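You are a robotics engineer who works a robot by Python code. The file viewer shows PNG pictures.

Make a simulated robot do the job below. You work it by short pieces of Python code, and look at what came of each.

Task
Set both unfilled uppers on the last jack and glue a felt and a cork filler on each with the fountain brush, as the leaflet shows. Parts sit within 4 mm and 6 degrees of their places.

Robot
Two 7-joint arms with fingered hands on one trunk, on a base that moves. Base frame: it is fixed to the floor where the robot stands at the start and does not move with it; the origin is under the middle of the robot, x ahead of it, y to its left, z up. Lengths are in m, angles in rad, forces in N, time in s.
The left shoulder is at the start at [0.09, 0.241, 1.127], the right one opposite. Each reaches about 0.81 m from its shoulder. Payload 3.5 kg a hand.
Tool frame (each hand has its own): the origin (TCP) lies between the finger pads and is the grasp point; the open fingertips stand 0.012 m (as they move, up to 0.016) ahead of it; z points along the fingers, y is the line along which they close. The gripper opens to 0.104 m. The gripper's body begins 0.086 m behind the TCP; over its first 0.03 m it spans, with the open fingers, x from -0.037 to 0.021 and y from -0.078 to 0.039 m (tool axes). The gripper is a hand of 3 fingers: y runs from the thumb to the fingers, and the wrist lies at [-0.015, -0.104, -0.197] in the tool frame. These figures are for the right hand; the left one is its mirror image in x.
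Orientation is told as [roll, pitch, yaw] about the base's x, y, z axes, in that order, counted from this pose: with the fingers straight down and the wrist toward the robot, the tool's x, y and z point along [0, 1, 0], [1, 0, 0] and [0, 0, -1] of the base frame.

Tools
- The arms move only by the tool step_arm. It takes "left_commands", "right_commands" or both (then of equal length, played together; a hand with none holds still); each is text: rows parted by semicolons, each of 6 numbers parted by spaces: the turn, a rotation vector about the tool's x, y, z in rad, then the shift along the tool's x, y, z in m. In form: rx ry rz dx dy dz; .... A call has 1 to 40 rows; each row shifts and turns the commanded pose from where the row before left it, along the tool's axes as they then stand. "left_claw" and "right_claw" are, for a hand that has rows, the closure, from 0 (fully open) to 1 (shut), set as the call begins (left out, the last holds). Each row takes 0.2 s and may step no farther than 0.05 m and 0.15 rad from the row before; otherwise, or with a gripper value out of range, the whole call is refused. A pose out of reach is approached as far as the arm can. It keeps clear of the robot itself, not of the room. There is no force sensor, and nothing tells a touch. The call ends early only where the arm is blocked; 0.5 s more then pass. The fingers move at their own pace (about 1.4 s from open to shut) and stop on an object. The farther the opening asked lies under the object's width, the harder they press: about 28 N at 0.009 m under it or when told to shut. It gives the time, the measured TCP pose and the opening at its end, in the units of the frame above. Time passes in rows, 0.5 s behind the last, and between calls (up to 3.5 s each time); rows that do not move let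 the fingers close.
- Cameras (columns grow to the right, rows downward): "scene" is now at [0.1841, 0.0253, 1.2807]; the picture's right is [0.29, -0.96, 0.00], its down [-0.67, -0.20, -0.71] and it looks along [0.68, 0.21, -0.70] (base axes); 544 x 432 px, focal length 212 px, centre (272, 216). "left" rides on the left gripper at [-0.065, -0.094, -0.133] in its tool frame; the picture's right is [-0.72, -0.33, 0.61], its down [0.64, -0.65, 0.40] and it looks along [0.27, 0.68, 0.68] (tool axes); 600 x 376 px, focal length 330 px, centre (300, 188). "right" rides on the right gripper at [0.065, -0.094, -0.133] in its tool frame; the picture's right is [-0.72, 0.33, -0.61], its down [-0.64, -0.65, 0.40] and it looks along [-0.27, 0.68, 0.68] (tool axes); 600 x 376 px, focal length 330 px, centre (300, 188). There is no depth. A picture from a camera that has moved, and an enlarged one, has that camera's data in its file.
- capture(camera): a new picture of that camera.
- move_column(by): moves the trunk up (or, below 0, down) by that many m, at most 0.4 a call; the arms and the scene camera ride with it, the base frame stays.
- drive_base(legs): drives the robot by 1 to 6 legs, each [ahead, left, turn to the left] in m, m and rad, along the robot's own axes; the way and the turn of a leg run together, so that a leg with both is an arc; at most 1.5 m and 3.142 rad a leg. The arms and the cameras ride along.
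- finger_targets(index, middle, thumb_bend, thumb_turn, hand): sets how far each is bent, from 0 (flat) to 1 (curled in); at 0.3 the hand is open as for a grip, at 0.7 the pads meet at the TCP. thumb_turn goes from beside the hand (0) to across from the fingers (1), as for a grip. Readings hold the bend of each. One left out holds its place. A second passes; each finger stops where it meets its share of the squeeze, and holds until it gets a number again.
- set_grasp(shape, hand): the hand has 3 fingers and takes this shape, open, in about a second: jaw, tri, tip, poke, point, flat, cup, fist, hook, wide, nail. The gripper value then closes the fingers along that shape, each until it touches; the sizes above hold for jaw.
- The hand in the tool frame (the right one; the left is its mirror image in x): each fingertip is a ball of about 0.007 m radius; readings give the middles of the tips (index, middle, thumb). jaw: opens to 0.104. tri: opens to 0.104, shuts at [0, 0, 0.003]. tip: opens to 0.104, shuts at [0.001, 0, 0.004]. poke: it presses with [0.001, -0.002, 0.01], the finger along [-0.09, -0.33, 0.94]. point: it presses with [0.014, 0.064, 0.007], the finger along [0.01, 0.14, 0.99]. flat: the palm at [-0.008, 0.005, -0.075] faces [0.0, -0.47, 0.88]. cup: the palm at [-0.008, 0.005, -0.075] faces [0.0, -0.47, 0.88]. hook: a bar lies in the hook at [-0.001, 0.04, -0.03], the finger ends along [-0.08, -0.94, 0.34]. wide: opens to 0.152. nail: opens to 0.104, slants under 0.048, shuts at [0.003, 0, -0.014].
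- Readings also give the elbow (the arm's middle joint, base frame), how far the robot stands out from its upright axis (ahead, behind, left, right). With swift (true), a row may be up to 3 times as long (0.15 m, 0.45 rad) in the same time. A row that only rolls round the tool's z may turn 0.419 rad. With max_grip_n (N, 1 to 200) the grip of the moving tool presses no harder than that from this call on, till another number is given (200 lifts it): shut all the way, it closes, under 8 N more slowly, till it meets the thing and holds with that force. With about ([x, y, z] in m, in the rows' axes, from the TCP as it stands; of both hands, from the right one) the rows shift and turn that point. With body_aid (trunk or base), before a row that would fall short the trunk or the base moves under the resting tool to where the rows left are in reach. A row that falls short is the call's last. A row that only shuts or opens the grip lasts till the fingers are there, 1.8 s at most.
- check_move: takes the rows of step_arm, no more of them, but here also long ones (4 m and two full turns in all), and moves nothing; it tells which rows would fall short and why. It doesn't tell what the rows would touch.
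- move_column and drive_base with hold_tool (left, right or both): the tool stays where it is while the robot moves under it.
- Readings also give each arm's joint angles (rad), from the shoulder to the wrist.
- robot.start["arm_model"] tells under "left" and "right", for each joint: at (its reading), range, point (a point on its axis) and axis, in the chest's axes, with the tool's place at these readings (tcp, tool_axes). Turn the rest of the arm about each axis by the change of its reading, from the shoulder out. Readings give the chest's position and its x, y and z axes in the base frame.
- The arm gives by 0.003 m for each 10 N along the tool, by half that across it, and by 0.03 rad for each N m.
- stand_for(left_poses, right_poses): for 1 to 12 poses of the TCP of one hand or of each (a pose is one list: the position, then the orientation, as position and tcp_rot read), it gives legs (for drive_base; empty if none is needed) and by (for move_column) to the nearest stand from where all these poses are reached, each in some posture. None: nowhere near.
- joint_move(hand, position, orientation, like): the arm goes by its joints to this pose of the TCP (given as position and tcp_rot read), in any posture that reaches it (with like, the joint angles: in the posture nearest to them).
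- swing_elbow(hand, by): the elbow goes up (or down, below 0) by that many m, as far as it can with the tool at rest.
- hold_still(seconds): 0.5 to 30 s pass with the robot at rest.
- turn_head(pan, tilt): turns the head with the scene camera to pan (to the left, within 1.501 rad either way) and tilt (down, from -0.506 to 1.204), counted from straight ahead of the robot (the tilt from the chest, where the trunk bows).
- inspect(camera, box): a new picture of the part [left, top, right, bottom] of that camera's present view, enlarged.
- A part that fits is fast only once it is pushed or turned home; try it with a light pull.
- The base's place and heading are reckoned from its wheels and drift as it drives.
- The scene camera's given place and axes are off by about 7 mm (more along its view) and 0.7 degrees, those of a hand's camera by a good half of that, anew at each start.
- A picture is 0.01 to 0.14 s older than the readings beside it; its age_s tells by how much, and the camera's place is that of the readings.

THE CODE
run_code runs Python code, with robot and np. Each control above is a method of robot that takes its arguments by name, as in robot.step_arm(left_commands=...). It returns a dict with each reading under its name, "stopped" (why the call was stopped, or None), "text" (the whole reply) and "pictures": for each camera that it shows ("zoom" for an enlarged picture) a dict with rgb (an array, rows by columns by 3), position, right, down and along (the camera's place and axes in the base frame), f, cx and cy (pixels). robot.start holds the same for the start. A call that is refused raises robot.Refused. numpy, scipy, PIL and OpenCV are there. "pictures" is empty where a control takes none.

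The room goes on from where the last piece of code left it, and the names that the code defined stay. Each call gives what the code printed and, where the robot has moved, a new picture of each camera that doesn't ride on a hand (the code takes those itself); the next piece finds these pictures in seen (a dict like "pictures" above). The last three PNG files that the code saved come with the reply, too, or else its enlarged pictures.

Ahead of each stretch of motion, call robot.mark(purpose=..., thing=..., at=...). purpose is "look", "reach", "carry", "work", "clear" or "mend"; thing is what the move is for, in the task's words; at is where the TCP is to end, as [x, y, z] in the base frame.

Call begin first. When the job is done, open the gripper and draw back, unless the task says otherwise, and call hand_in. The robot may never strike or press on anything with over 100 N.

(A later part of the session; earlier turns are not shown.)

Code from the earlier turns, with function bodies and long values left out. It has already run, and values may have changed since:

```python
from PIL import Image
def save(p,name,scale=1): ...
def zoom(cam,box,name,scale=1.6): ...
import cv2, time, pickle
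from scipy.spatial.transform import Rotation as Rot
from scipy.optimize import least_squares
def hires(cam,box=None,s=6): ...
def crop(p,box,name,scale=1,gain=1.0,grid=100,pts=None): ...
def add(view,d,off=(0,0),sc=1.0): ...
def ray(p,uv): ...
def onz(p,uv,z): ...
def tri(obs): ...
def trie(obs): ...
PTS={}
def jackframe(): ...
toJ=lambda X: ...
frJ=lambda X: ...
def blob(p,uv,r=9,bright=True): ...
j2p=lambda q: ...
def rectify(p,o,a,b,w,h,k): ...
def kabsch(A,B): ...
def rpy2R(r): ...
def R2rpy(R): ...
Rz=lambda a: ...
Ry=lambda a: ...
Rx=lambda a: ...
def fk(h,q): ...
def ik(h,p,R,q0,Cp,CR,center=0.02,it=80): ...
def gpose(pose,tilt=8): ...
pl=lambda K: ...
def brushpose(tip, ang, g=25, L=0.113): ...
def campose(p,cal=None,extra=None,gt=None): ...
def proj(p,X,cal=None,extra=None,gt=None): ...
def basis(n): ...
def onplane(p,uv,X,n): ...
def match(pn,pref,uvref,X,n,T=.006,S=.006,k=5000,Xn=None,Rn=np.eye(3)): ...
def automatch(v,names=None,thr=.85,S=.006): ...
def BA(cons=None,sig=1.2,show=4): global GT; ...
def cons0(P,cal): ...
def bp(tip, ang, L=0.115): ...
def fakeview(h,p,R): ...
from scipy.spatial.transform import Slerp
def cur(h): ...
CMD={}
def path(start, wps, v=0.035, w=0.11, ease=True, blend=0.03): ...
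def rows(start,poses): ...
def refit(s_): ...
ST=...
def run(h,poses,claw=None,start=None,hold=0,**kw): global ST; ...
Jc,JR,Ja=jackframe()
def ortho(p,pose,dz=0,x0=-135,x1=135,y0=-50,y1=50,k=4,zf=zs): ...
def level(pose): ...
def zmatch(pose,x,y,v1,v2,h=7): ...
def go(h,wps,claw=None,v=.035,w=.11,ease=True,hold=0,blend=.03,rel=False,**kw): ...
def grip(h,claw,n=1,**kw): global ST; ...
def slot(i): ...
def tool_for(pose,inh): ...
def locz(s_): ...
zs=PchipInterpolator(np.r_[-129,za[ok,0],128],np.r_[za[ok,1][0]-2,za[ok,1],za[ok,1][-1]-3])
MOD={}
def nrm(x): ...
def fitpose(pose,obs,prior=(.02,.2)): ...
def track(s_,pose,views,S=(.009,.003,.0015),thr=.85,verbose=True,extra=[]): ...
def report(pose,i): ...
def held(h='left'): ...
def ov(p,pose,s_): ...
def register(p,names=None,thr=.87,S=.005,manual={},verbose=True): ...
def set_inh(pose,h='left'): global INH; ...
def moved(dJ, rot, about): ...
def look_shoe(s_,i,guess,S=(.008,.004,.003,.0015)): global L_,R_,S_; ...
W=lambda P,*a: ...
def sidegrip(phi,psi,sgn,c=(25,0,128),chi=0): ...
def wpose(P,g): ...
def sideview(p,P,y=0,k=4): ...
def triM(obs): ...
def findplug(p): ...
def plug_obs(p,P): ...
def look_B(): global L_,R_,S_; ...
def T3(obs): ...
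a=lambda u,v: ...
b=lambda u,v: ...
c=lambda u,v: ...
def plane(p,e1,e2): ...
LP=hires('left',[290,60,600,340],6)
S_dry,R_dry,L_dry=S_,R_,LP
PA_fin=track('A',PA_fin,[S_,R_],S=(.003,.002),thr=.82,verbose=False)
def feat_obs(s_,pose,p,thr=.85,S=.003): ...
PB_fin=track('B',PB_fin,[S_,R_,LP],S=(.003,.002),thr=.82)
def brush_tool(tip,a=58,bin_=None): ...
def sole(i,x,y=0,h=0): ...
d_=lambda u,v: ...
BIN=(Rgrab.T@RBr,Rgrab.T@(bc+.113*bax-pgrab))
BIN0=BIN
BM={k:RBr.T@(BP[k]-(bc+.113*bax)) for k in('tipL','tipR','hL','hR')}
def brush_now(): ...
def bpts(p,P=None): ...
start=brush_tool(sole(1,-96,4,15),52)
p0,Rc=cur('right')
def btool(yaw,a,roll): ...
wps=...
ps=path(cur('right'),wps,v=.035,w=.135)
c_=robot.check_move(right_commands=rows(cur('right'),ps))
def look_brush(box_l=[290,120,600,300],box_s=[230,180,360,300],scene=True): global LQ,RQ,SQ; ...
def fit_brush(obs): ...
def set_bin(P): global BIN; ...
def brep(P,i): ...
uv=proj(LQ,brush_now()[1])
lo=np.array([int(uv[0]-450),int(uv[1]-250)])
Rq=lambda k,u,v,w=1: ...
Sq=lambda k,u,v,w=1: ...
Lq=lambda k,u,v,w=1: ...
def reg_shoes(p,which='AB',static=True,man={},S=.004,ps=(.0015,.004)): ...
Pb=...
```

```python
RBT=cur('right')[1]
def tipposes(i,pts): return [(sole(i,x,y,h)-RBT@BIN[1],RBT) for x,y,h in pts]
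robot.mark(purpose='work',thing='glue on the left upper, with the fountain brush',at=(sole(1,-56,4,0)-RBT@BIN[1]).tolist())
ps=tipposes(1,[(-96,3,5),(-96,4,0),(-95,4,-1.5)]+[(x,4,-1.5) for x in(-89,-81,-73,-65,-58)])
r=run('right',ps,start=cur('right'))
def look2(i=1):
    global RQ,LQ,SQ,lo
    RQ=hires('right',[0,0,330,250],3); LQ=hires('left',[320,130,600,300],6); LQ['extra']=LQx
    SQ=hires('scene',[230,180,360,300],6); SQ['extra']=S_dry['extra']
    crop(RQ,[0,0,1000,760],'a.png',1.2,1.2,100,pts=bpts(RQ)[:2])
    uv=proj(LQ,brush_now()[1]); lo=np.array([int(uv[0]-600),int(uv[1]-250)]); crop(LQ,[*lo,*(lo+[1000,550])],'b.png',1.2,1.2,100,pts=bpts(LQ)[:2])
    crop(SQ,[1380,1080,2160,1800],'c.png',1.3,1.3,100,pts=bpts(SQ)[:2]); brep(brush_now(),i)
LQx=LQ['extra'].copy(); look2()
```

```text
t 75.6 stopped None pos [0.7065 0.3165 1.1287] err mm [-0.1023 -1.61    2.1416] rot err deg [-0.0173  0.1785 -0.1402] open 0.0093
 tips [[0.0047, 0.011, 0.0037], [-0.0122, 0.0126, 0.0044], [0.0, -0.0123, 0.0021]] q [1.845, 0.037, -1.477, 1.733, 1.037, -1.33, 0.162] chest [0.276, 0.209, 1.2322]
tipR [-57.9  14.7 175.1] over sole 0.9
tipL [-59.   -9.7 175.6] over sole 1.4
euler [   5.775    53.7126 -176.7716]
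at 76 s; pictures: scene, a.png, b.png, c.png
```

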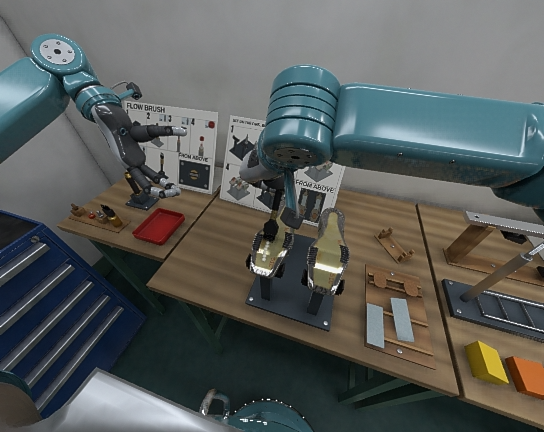

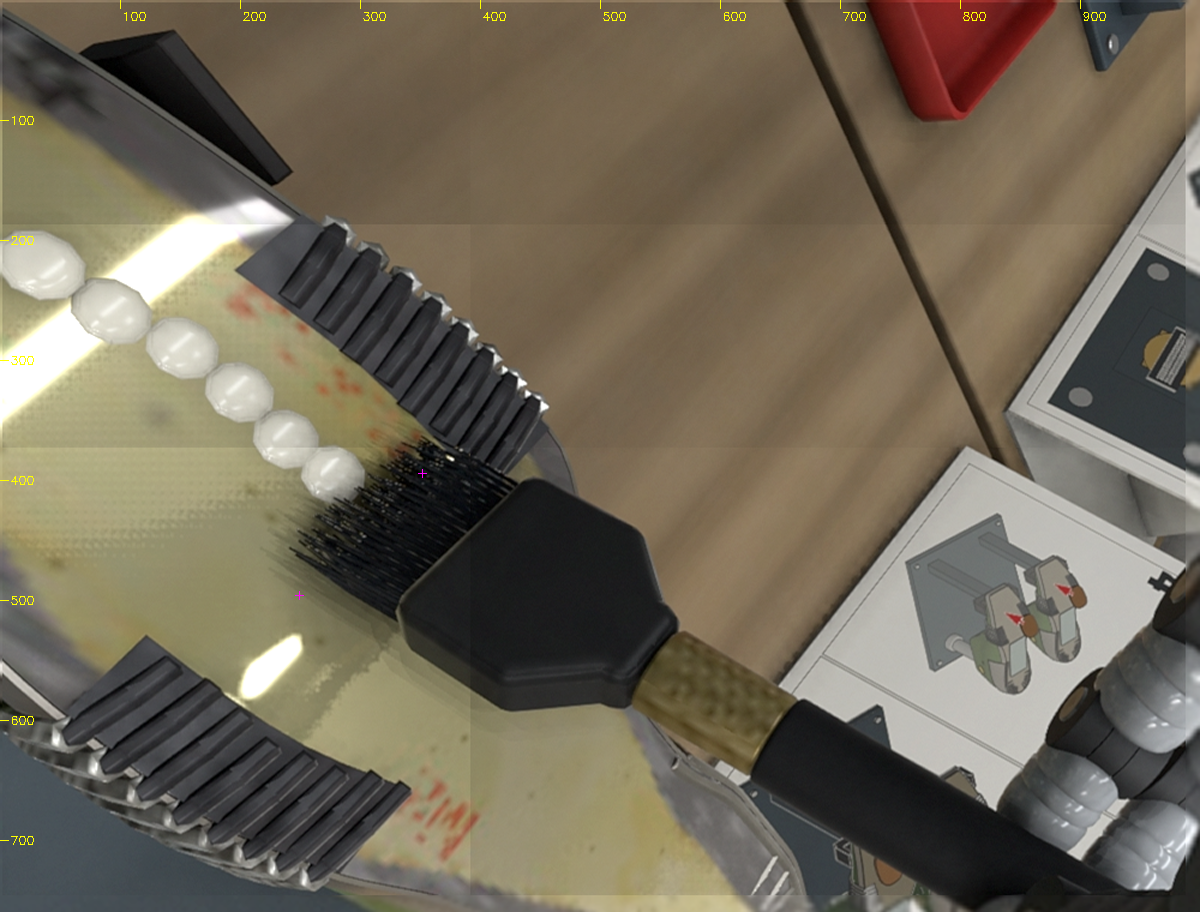

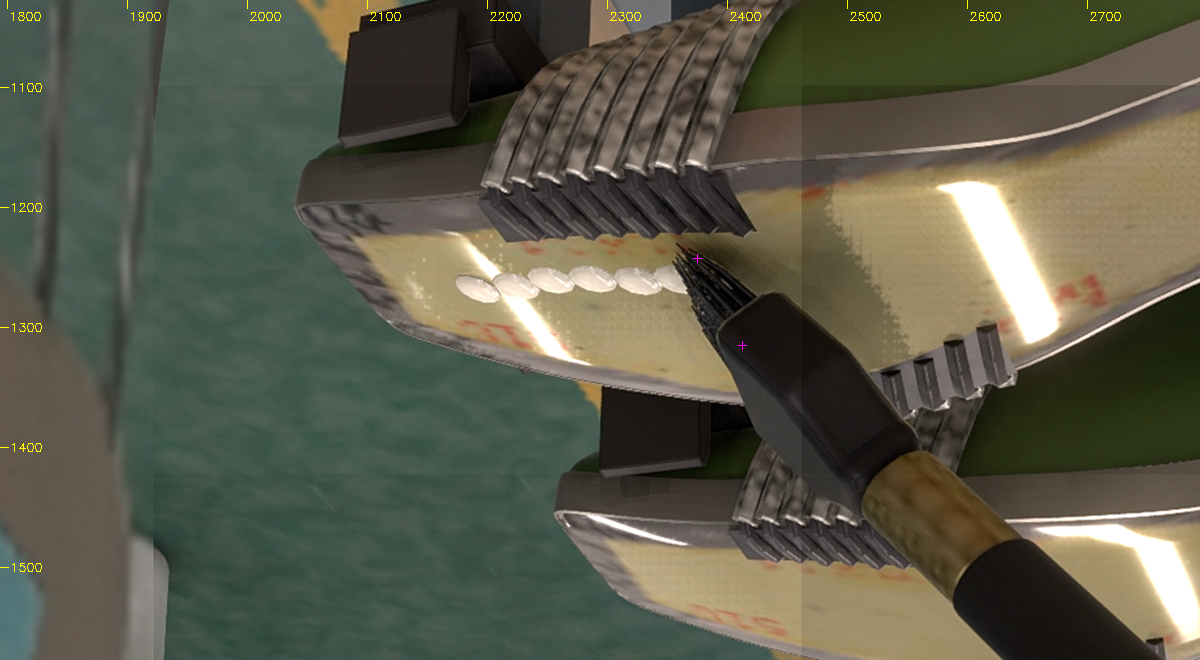

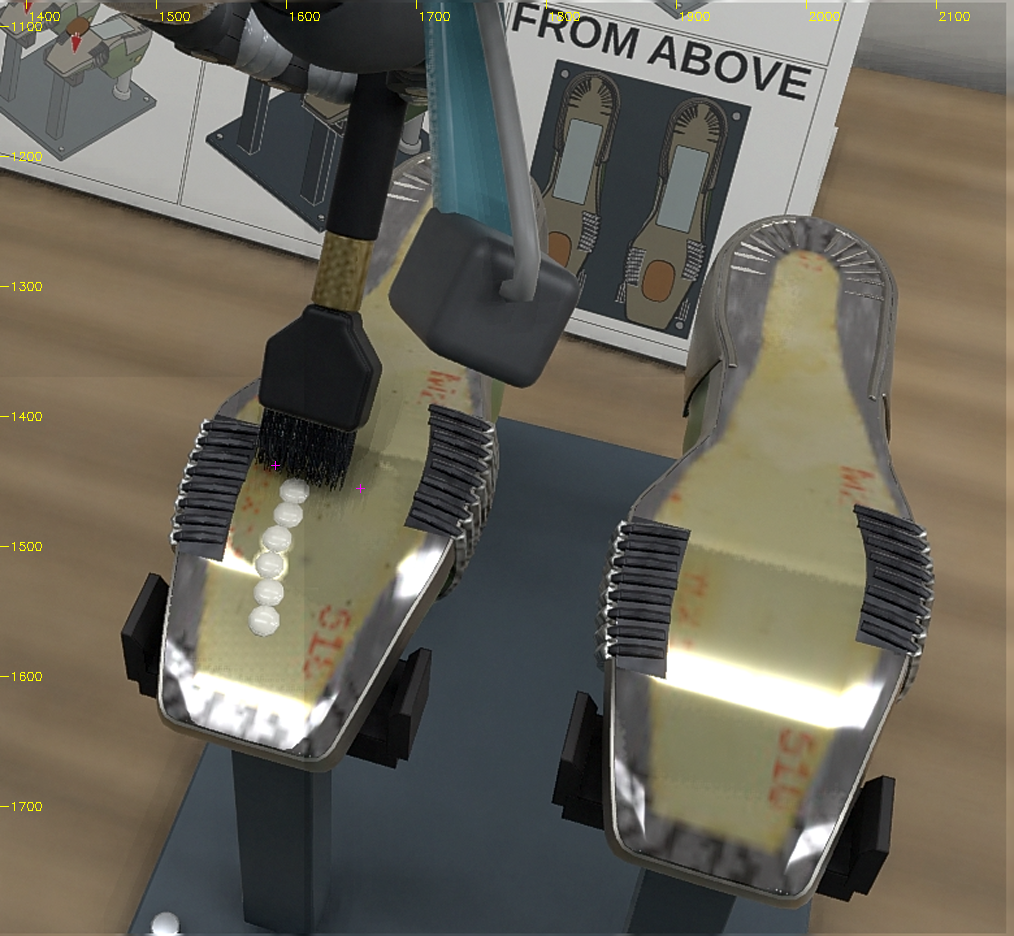

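```python
def on_sole(p,uv,i,h=0.5):
    Ps=PA_fin if i<0 else PB_fin; o,d=ray(p,uv); o=Ps[0].T@(o-Ps[1])*1000; d=Ps[0].T@d; z=165
    for _ in range(20): X=o+d*(z-o[2])/d[2]; z=.5*z+.5*(float(zs(np.clip(X[0],-128,128)))+h)
    return X
reg_shoes(RQ,'B',man={'JB_lT2':(236/1.2,270/1.2),'JB_rT2':(146/1.2,635/1.2),'JB_rT1':(411/1.2,790/1.2)})
for u,v in[(264,621),(269,593),(270,565),(276,539),(288,514),(294,492)]: print(on_sole(SQ,(1380+u/1.3,1080+v/1.3),1).round(1))
for u,v in[(40,265),(111,311),(182,348),(239,392),(286,439),(333,474)]: print(on_sole(RQ,(u/1.2,v/1.2),1).round(1))
Pb=fit_brush([Rq('tipR',424,440),Rq('tipL',290,549),Rq('hR',525,480),Rq('hL',404,600),Rq('fer',781,738,.5),Sq('tipR',255,462),Sq('tipL',346,489),Sq('hR',259,404),Sq('hL',364,429),Lq('tipR',676,243),Lq('fer',990,562,.5)])
brep(Pb,1); BINa=BIN; set_bin(Pb); print(BIN[1]*1000,BINa[1]*1000)
```

```text
right 26 med 3.15 -> 0.87 extra [ 2.6013  0.7346  1.1949 -0.2629 -3.7653 -0.5777] {'JB_rT1': 1.3, 'JB_rT2': 1.1, 'JB_lT2': 1.1, 'JB_t5': 4.2, 'JB_t6': 1.3, 'JB_t8': 1.8}
[-99.7   3.7 166.3]
[-92.7   4.7 168.5]
[-85.6   6.8 170.2]
[-78.4   7.6 171.8]
[-71.    6.7 173.4]
[-64.5   7.2 174.5]
[-99.7   3.4 166.3]
[-92.6   4.4 168.5]
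[-85.4   6.5 170.3]
[-78.1   6.9 171.8]
[-70.9   6.1 173.5]
[-64.1   6.7 174.6]
res [0.6 1.5 1.1 2.4 1.  1.5 3.  1.5 6.2 1.3 1. ] shift [-1.8172  4.8295  0.4935] rot [-0.651   1.9659 -3.3415]
tipR [-59.1  19.4 175.5] over sole 1.3
tipL [-61.6  -4.8 176.4] over sole 2.2
euler [   6.8046   51.7381 -179.2941]
[105.0367   0.665   32.8326] [103.454   -3.5017  35.479 ]
at 76 s; pictures: none, as the robot has not moved
```

```python
def lane(x0,x1,y,h=0.3,step=9):
    n=int(np.ceil((x1-x0)/step)); return [(x0,y,3.0),(x0+1,y,h)]+[(x0+1+(x1-x0-1)*k/n,y,h) for k in range(1,n+1)]
def hop(a,b,h=9):
    n=max(1,int(np.ceil(abs(b[0]-a[0])/32))); return [(a[0]+1,a[1],h-2)]+[(a[0]+(b[0]-a[0])*k/n,a[1]+(b[1]-a[1])*k/n,h) for k in range(1,n+1)]
pts=hop((-60,7),(-91,-1.5))+lane(-91,-53,-1.5)+hop((-53,-1.5),(-87,-9.5))+lane(-87,-56,-9.5)+hop((-56,-9.5),(-9,-9))+lane(-9,71,-9,step=10)
print(len(pts)); ps=tipposes(1,pts)
robot.mark(purpose='work',thing='glue on the left upper, with the fountain brush',at=ps[-1][0].tolist())
r=run('right',ps,start=cur('right'))
def glue_view(i):
    Ps=PA_fin if i<0 else PB_fin; out=[]
    for p in(SQ,LQ):
        im=np.clip(ortho(p,Ps,0.5,zf=zs)*1.25,0,255).astype(np.uint8).copy(); f=lambda x,y:(int((50-y)*4),int((135-x)*4))
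        cv2.rectangle(im,f(72.75,17.7),f(-16.5,-17.7),(0,120,255),1); cv2.ellipse(im,f(-75.6,0),(64,90),0,0,360,(255,80,0),1); out.append(im)
    return np.hstack(out)
look2(); Image.fromarray(glue_view(1)).save('b.png')
```

```text
31
t 82.2 stopped None pos [0.8368 0.2958 1.1055] err mm [-0.5981 -2.0038  0.1013] rot err deg [-0.3984 -0.199   0.2726] open 0.0087
 tips [[0.0047, 0.011, 0.0037], [-0.0122, 0.0126, 0.0044], [-0.0001, -0.0122, 0.0026]] q [1.759, 0.016, -1.497, 1.257, 1.101, -1.075, -0.269] chest [0.2762, 0.2092, 1.2322]
tipR [ 71.8   0.2 150.2] over sole 0.2
tipL [ 69.5 -24.  151.2] over sole 0.5
euler [   7.4223   52.1152 -178.3944]
at 82 s; pictures: scene, a.png, c.png, b.png
```

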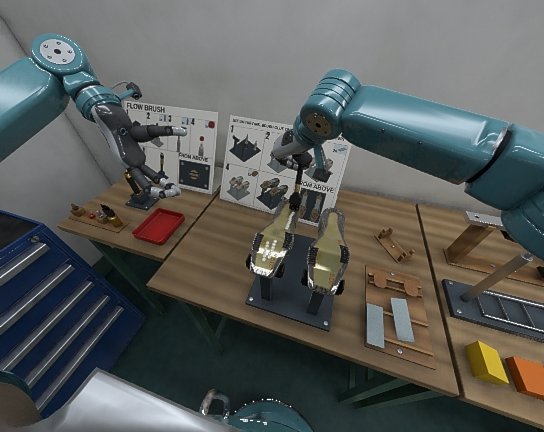

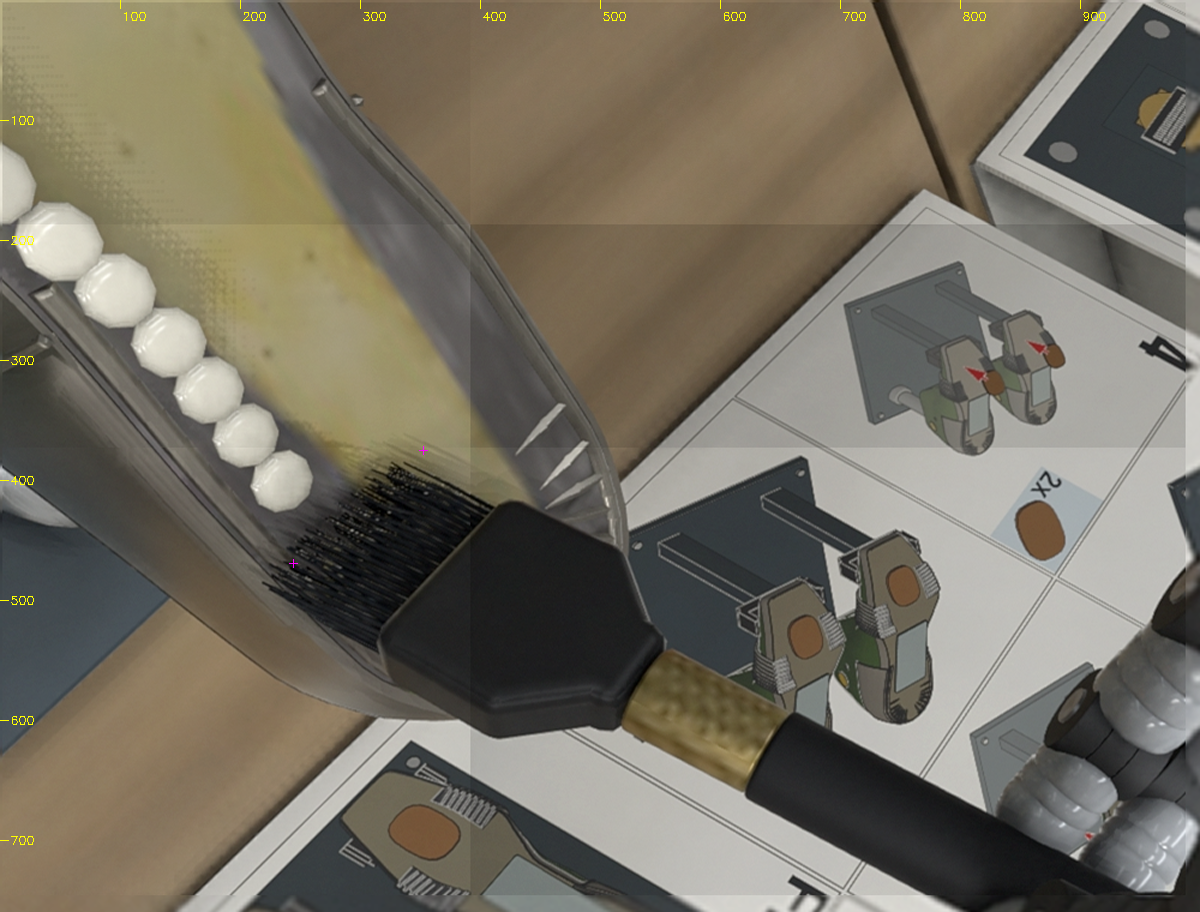

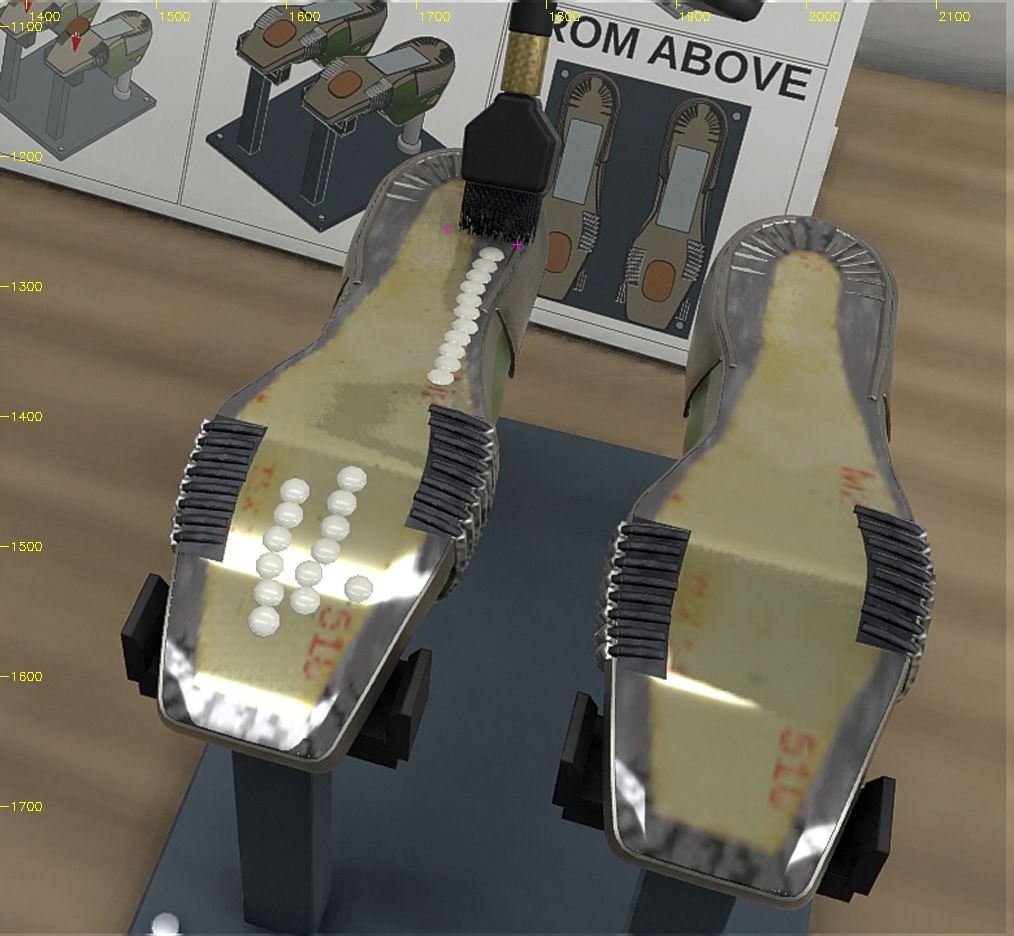

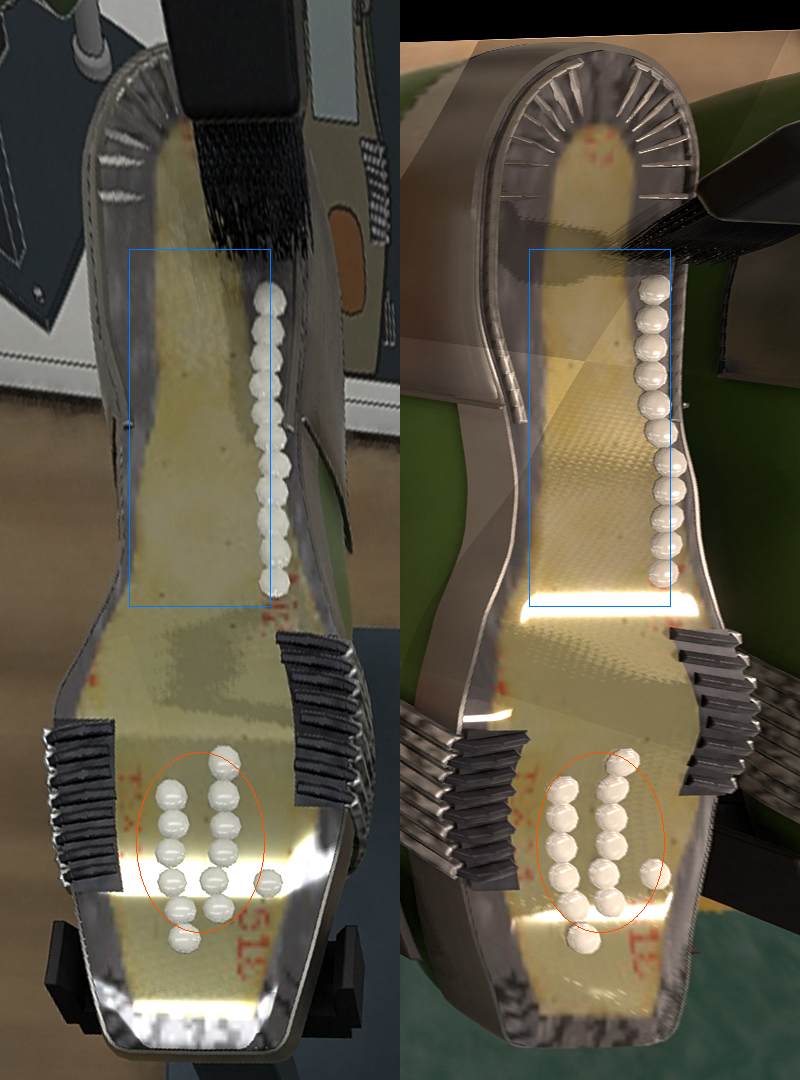

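```python
BIN=BINa; RBT=CMD['right'][1]
pts=hop((70,-16),(-9,-3.5))+lane(-9,72,-3.5,h=-.6,step=10)+hop((72,-3.5),(-9,9))+lane(-9,72,9,h=-.6,step=10)
print(len(pts)); ps=tipposes(1,pts)
robot.mark(purpose='work',thing='glue on the left upper, with the fountain brush',at=ps[-1][0].tolist())
r=run('right',ps,start=cur('right'))
look2(); Image.fromarray(glue_view(1)).save('b.png')
```

```text
30
t 88.6 stopped None pos [0.8358 0.3222 1.1044] err mm [-1.0578  1.6208  0.111 ] rot err deg [ 0.1502  0.1395 -0.1972] open 0.0087
 tips [[0.0039, 0.0098, 0.003], [-0.0135, 0.0107, 0.0038], [-0.0001, -0.0122, 0.0026]] q [1.768, -0.072, -1.499, 1.155, 1.11, -1.066, -0.269] chest [0.2769, 0.2095, 1.2295]
tipR [ 71.1  23.2 149.8] over sole -0.4
tipL [ 70.   -1.1 150.2] over sole -0.3
euler [   5.4945   53.7574 -177.0551]
at 89 s; pictures: scene, a.png, c.png, b.png
```

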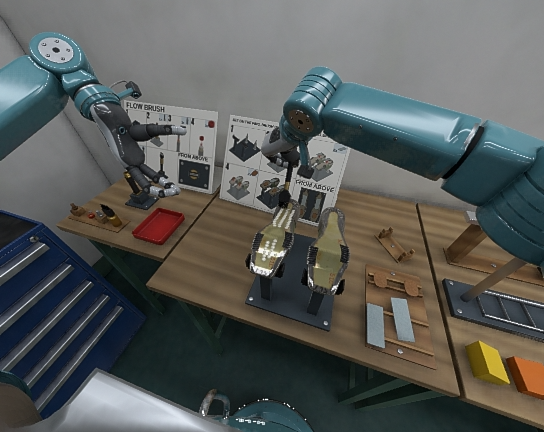

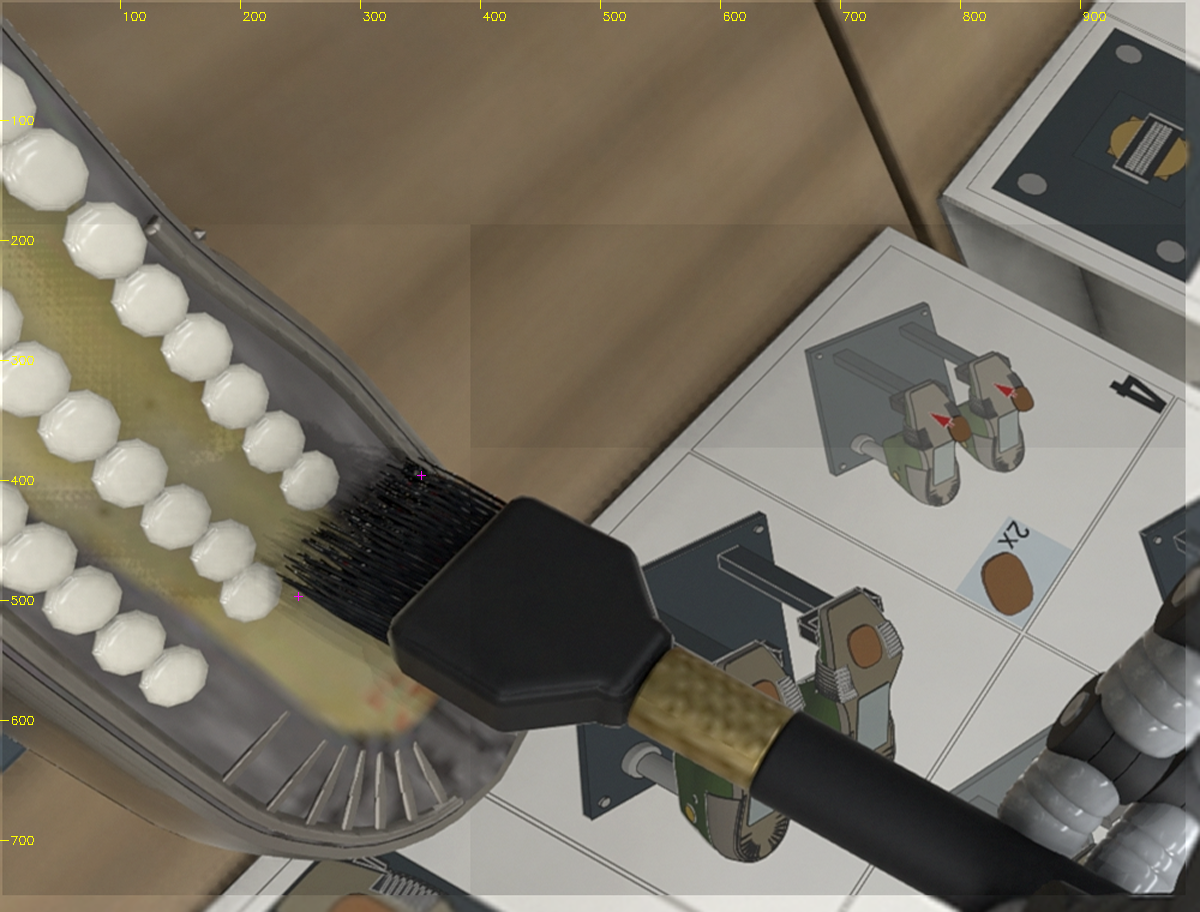

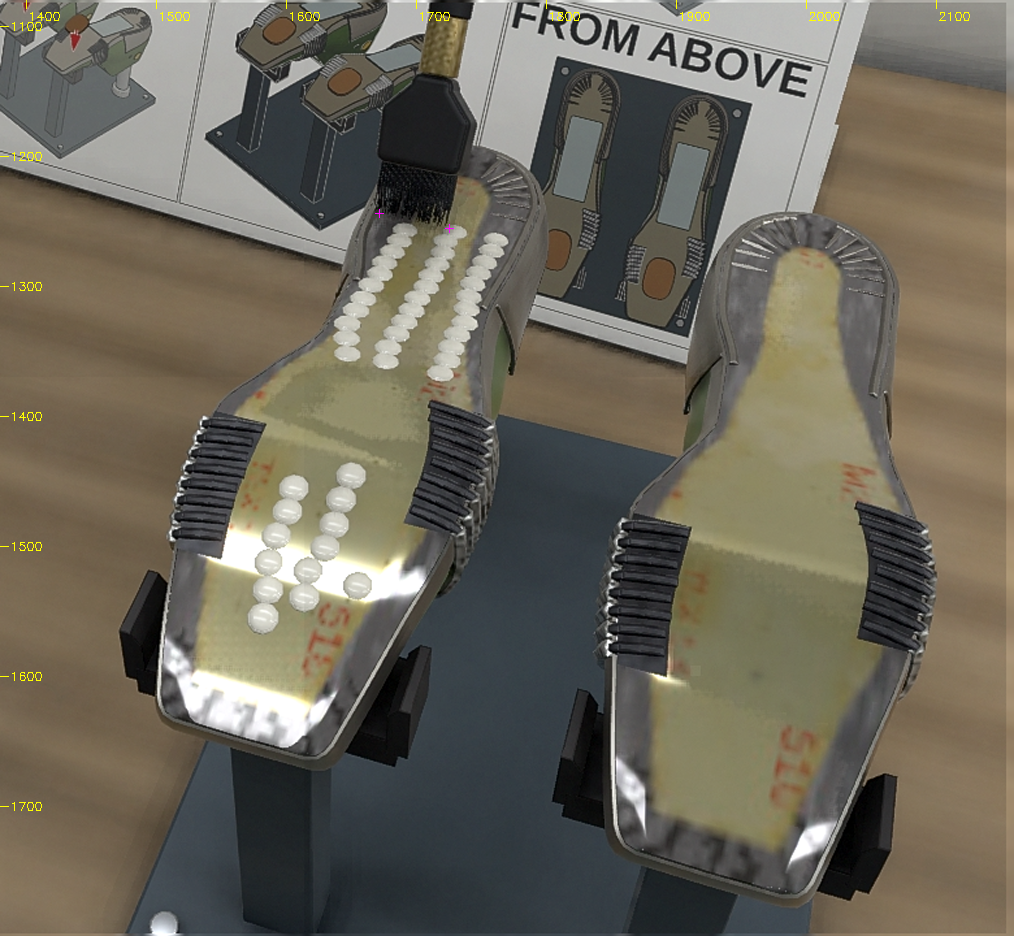

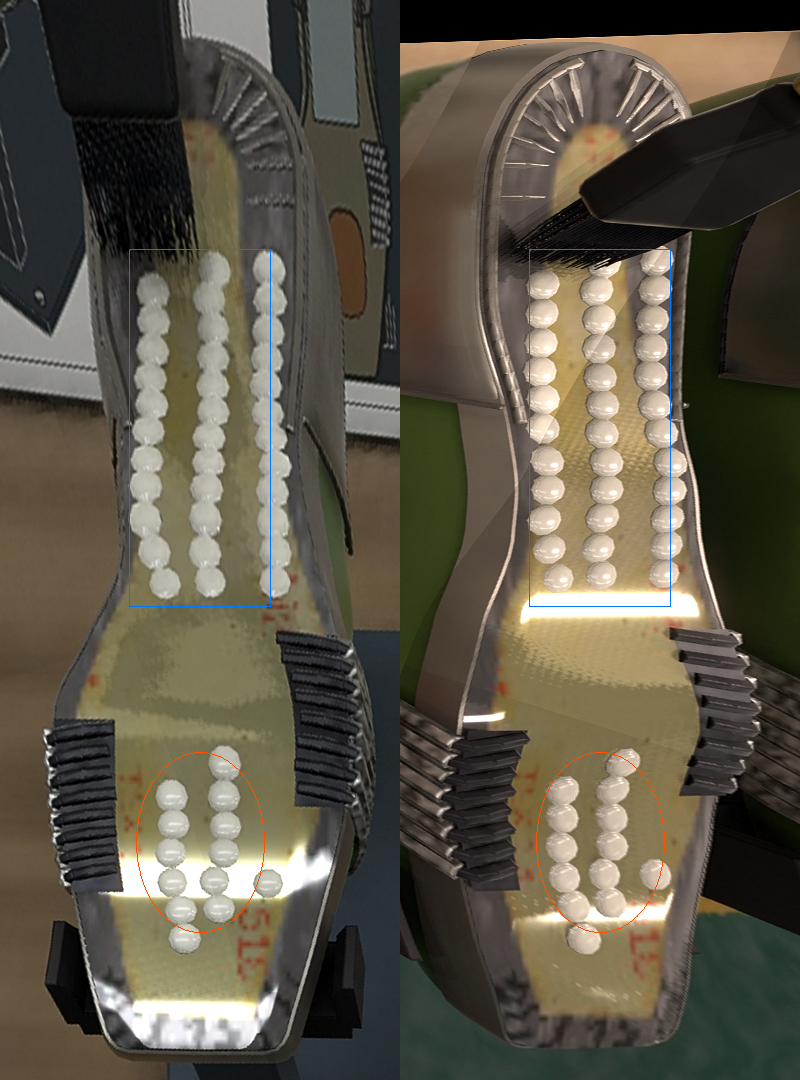

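```python
tp=lambda i,x,y,h:(sole(i,x,y,h)-RBT@BIN[1],RBT)
robot.mark(purpose='work',thing='glue on the right upper, with the fountain brush',at=tp(-1,-54,-5,0)[0].tolist())
r=go('right',[tp(1,68,8,18),(0.5*(tp(1,-10,0,24)[0]+tp(-1,-10,0,24)[0]),RBT),tp(-1,-85,8,22),tp(-1,-91,5.5,8)],v=.035,blend=.012)
pts=lane(-91,-53,5.5,h=-.9)+hop((-53,5.5),(-91,-5.5))+lane(-91,-53,-5.5,h=-.9)
r=run('right',tipposes(-1,pts),start=cur('right'))
look2(-1); Image.fromarray(glue_view(-1)).save('b.png')
```

```text
t 90.8 stopped None pos [0.6729 0.2071 1.1279] err mm [ 0.2913  1.7341 -0.9703] rot err deg [-0.2999 -0.2795  0.109 ] open 0.0087
 tips [[0.0039, 0.0098, 0.003], [-0.0124, 0.0111, 0.0032], [-0.0018, -0.0123, 0.0015]] q [1.873, 0.398, -1.456, 2.161, 1.087, -1.367, 0.218] chest [0.2771, 0.209, 1.2296]
t 94.7 stopped None pos [0.7123 0.1922 1.1282] err mm [ 1.9703 -1.0896  2.0592] rot err deg [0.3682 0.3224 0.1133] open 0.0072
 tips [[0.0058, 0.0071, 0.0014], [-0.0127, 0.0135, 0.0055], [-0.006, -0.0111, 0.0019]] q [1.862, 0.457, -1.475, 2.061, 1.112, -1.271, 0.087] chest [0.277, 0.209, 1.2292]
tipR [-51.2   6.1 175.4] over sole 1.5
tipL [-51.9 -18.2 176.3] over sole 2.3
euler [   5.1161   53.5821 -177.0494]
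at 95 s; pictures: scene, a.png, c.png, b.png
```

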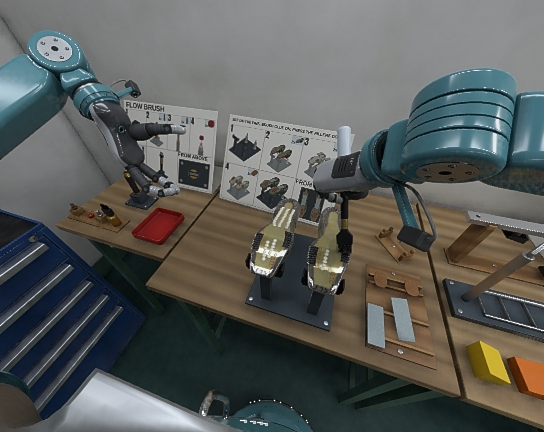

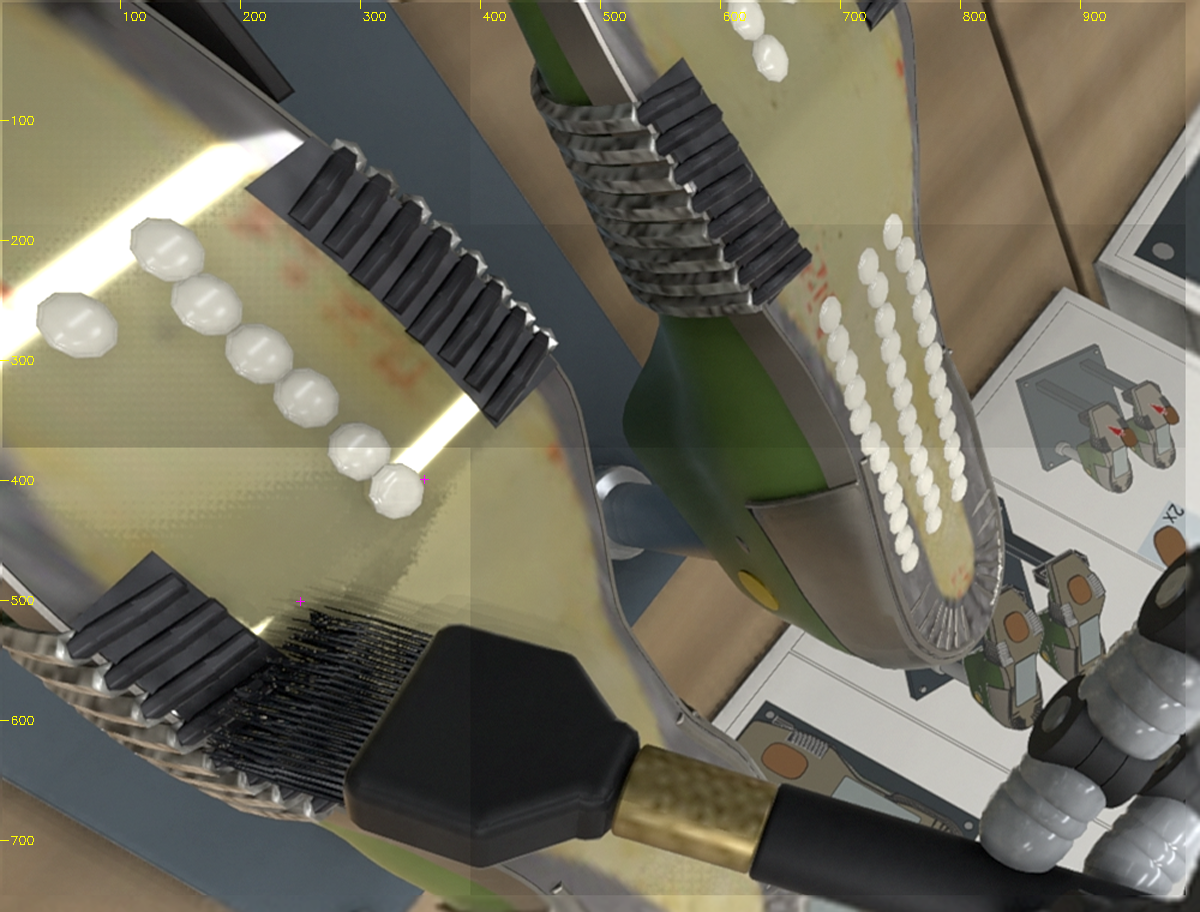

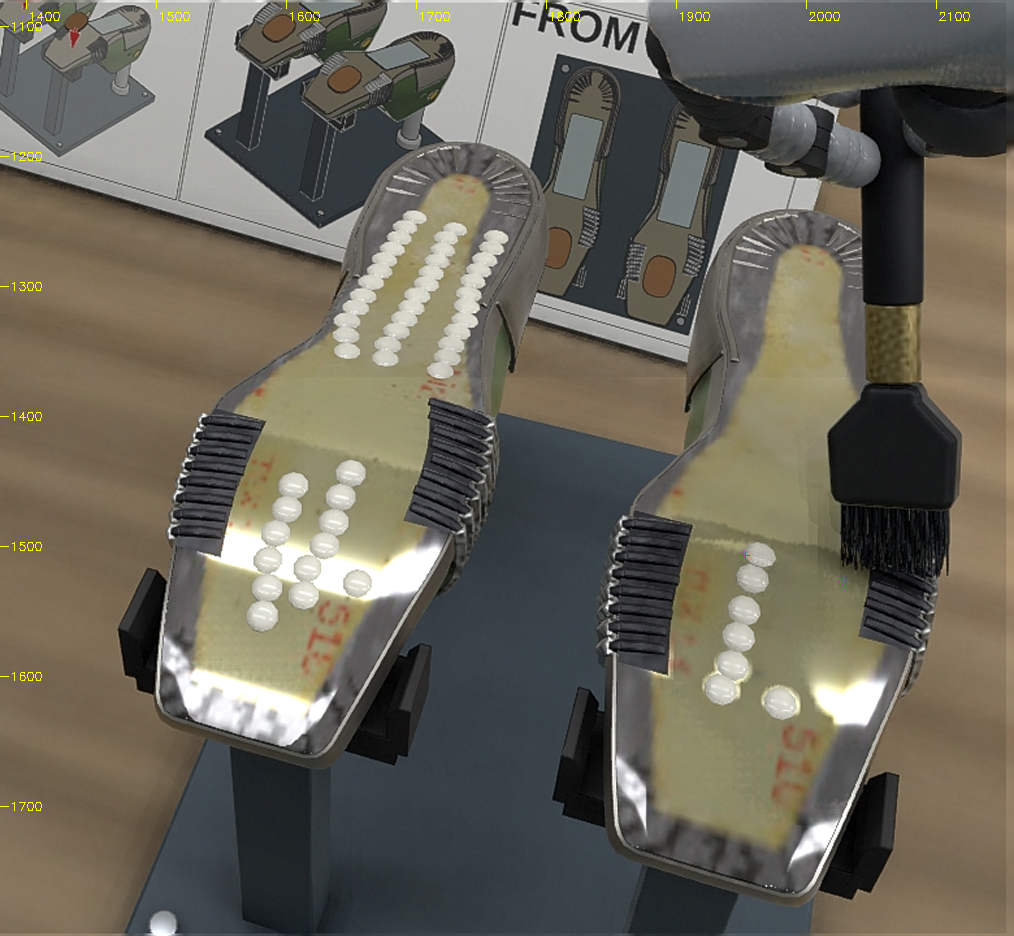

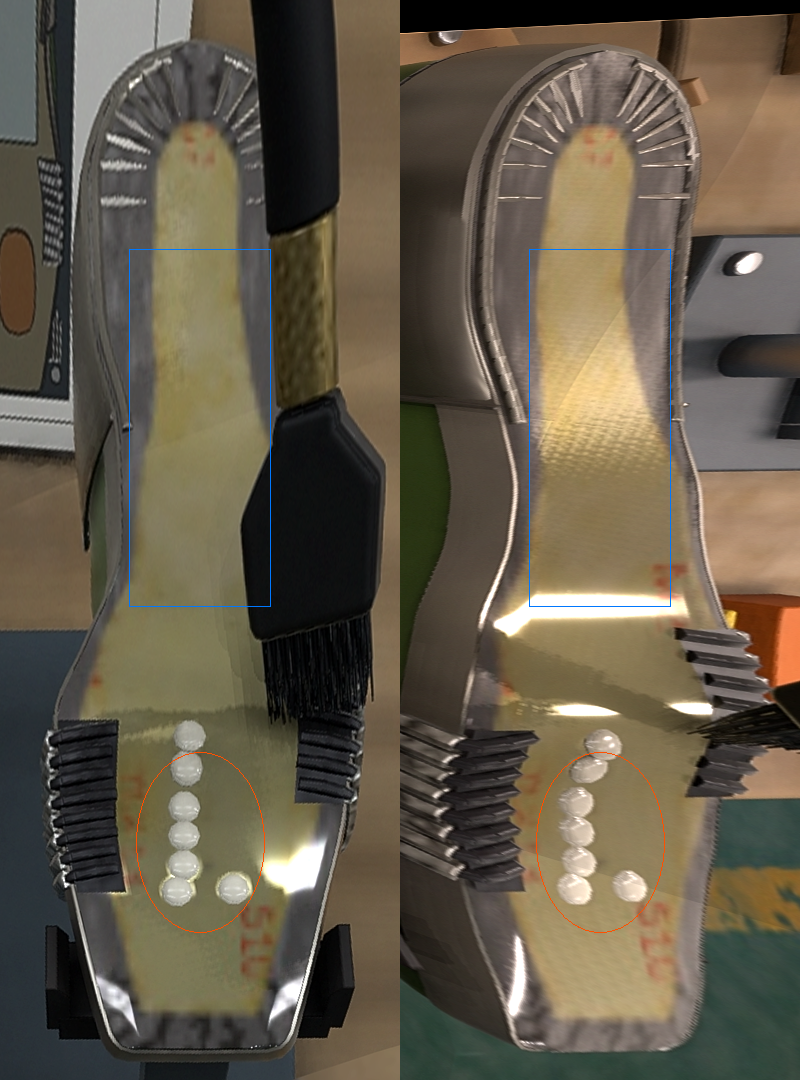

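```python
reg_shoes(RQ,'AB',man={'JA_lT2':(246/1.2,187/1.2),'JA_rT2':(152/1.2,552/1.2),'JA_lT1':(496/1.2,427/1.2)}); reg_shoes(SQ,'AB',ps=(.0008,.002))
def fit_brush(obs,pr=(.03,.4)):
    P0=brush_now()
    def mk(x): return Rot.from_rotvec(x[3:]).as_matrix()@P0[0],P0[1]+x[:3]
    def res(x):
        R,t=mk(x); r=[x[:3]/pr[0],x[3:]/pr[1]]
        for p,k,uv,w in obs:
            X=R@BM[k]+t; r.append(w*(proj(p,X)-np.array(uv))*np.linalg.norm(X-p['position'])/p['f']/.0005)
        return np.concatenate(r)
    s=least_squares(res,np.zeros(6),loss='soft_l1'); print('res',np.linalg.norm(s.fun[6:].reshape(-1,2),axis=1).round(1),'shift',s.x[:3]*1000,'rot',np.degrees(s.x[3:]))
    return mk(s.x)
obsb=[Rq('tipR',310,612),Rq('tipL',210,768),Rq('hR',445,628),Rq('hL',354,775),Rq('fer',765,830,.5),Sq('tipR',841,566),Sq('tipL',950,574),Sq('hR',836,501),Sq('hL',955,506),Sq('fer',894,310,.3)]
Pb=fit_brush(obsb); brep(Pb,-1); set_bin(Pb); print(BIN[1]*1000,BIN[0][:,0])
for t in ST['right_fingertips']:
    v=BIN[0].T@(np.array(t)-BIN[1])*1000; print(v.round(1),np.hypot(v[1],v[2]).round(1),np.degrees(np.arctan2(v[2],v[1])).round())
RQ2=hires('right',[150,100,600,376],3); RQ2['extra']=RQ['extra']
crop(RQ2,[200,300,1800,1128],'a.png',.85,1.2,100,pts=bpts(RQ2))
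LQ=hires('left',[320,130,600,376],6); LQ['extra']=LQx
crop(LQ,[2200,1300,3400,2256],'b.png',1,1.2,100,pts=bpts(LQ))
z=zoom('scene',[300,110,400,270],'c.png',2)
```

```text
right 26 med 4.28 -> 0.71 extra [ 2.5832  0.6855  0.5007 -2.089  -2.6996 -0.7573] {'JA_rT2': 0.5, 'JA_lT2': 0.6, 'JA_t5': 0.7, 'JA_t6': 0.5, 'JA_t7': 1.2, 'JA_t8': 1.2, 'JA_t13': 5.1, 'JB_rT1': 2.2, 'JB_rT2': 2.4, 'JB_lT1': 1.5, 'JB_t7': 1.9, 'JB_t8': 1.0, 'JB_t9': 1.5, 'JA_lT1': 1.1}
scene 67 med 0.83 -> 0.66 extra [-0.3627  0.4909  0.4798  0.7109  0.455  -0.2542] {'JA_rT2': 1.0, 'JA_lT1': 0.8, 'JA_lT2': 1.4, 'JA_t1': 3.4, 'JA_t3': 1.0, 'JA_t5': 1.7, 'JA_t6': 0.6, 'JA_t7': 2.1, 'JA_t8': 1.2, 'JB_rT1': 1.3, 'JB_rT2': 0.5, 'JB_lT1': 0.6, 'JB_t3': 0.4, 'JB_t5': 1.5, 'JB_t6': 4.0, 'JB_t7': 2.1, 'JB_t8': 1.1, 'JB_t12': 0.6}
res [0.9 3.9 0.9 4.4 0.7 2.3 1.1 1.3 3.2 1.8] shift [  2.1974 -23.4262   6.1416] rot [-17.2588   4.0104  -0.736 ]
tipR [-48.3 -17.8 177.8] over sole 4.0
tipL [-48.9 -40.8 185.9] over sole 12.1
euler [  30.2954   46.1648 -158.3697]
[ 95.8605 -26.4987  37.6727] [ 0.9265 -0.2732  0.2588]
[-102.    -6.    10.7] 12.3 120.0
[-119.8   -7.6    1.7] 7.8 167.0
[-107.8   14.6    7.2] 16.2 26.0
at 95 s; pictures: a.png, b.png, c.png
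```

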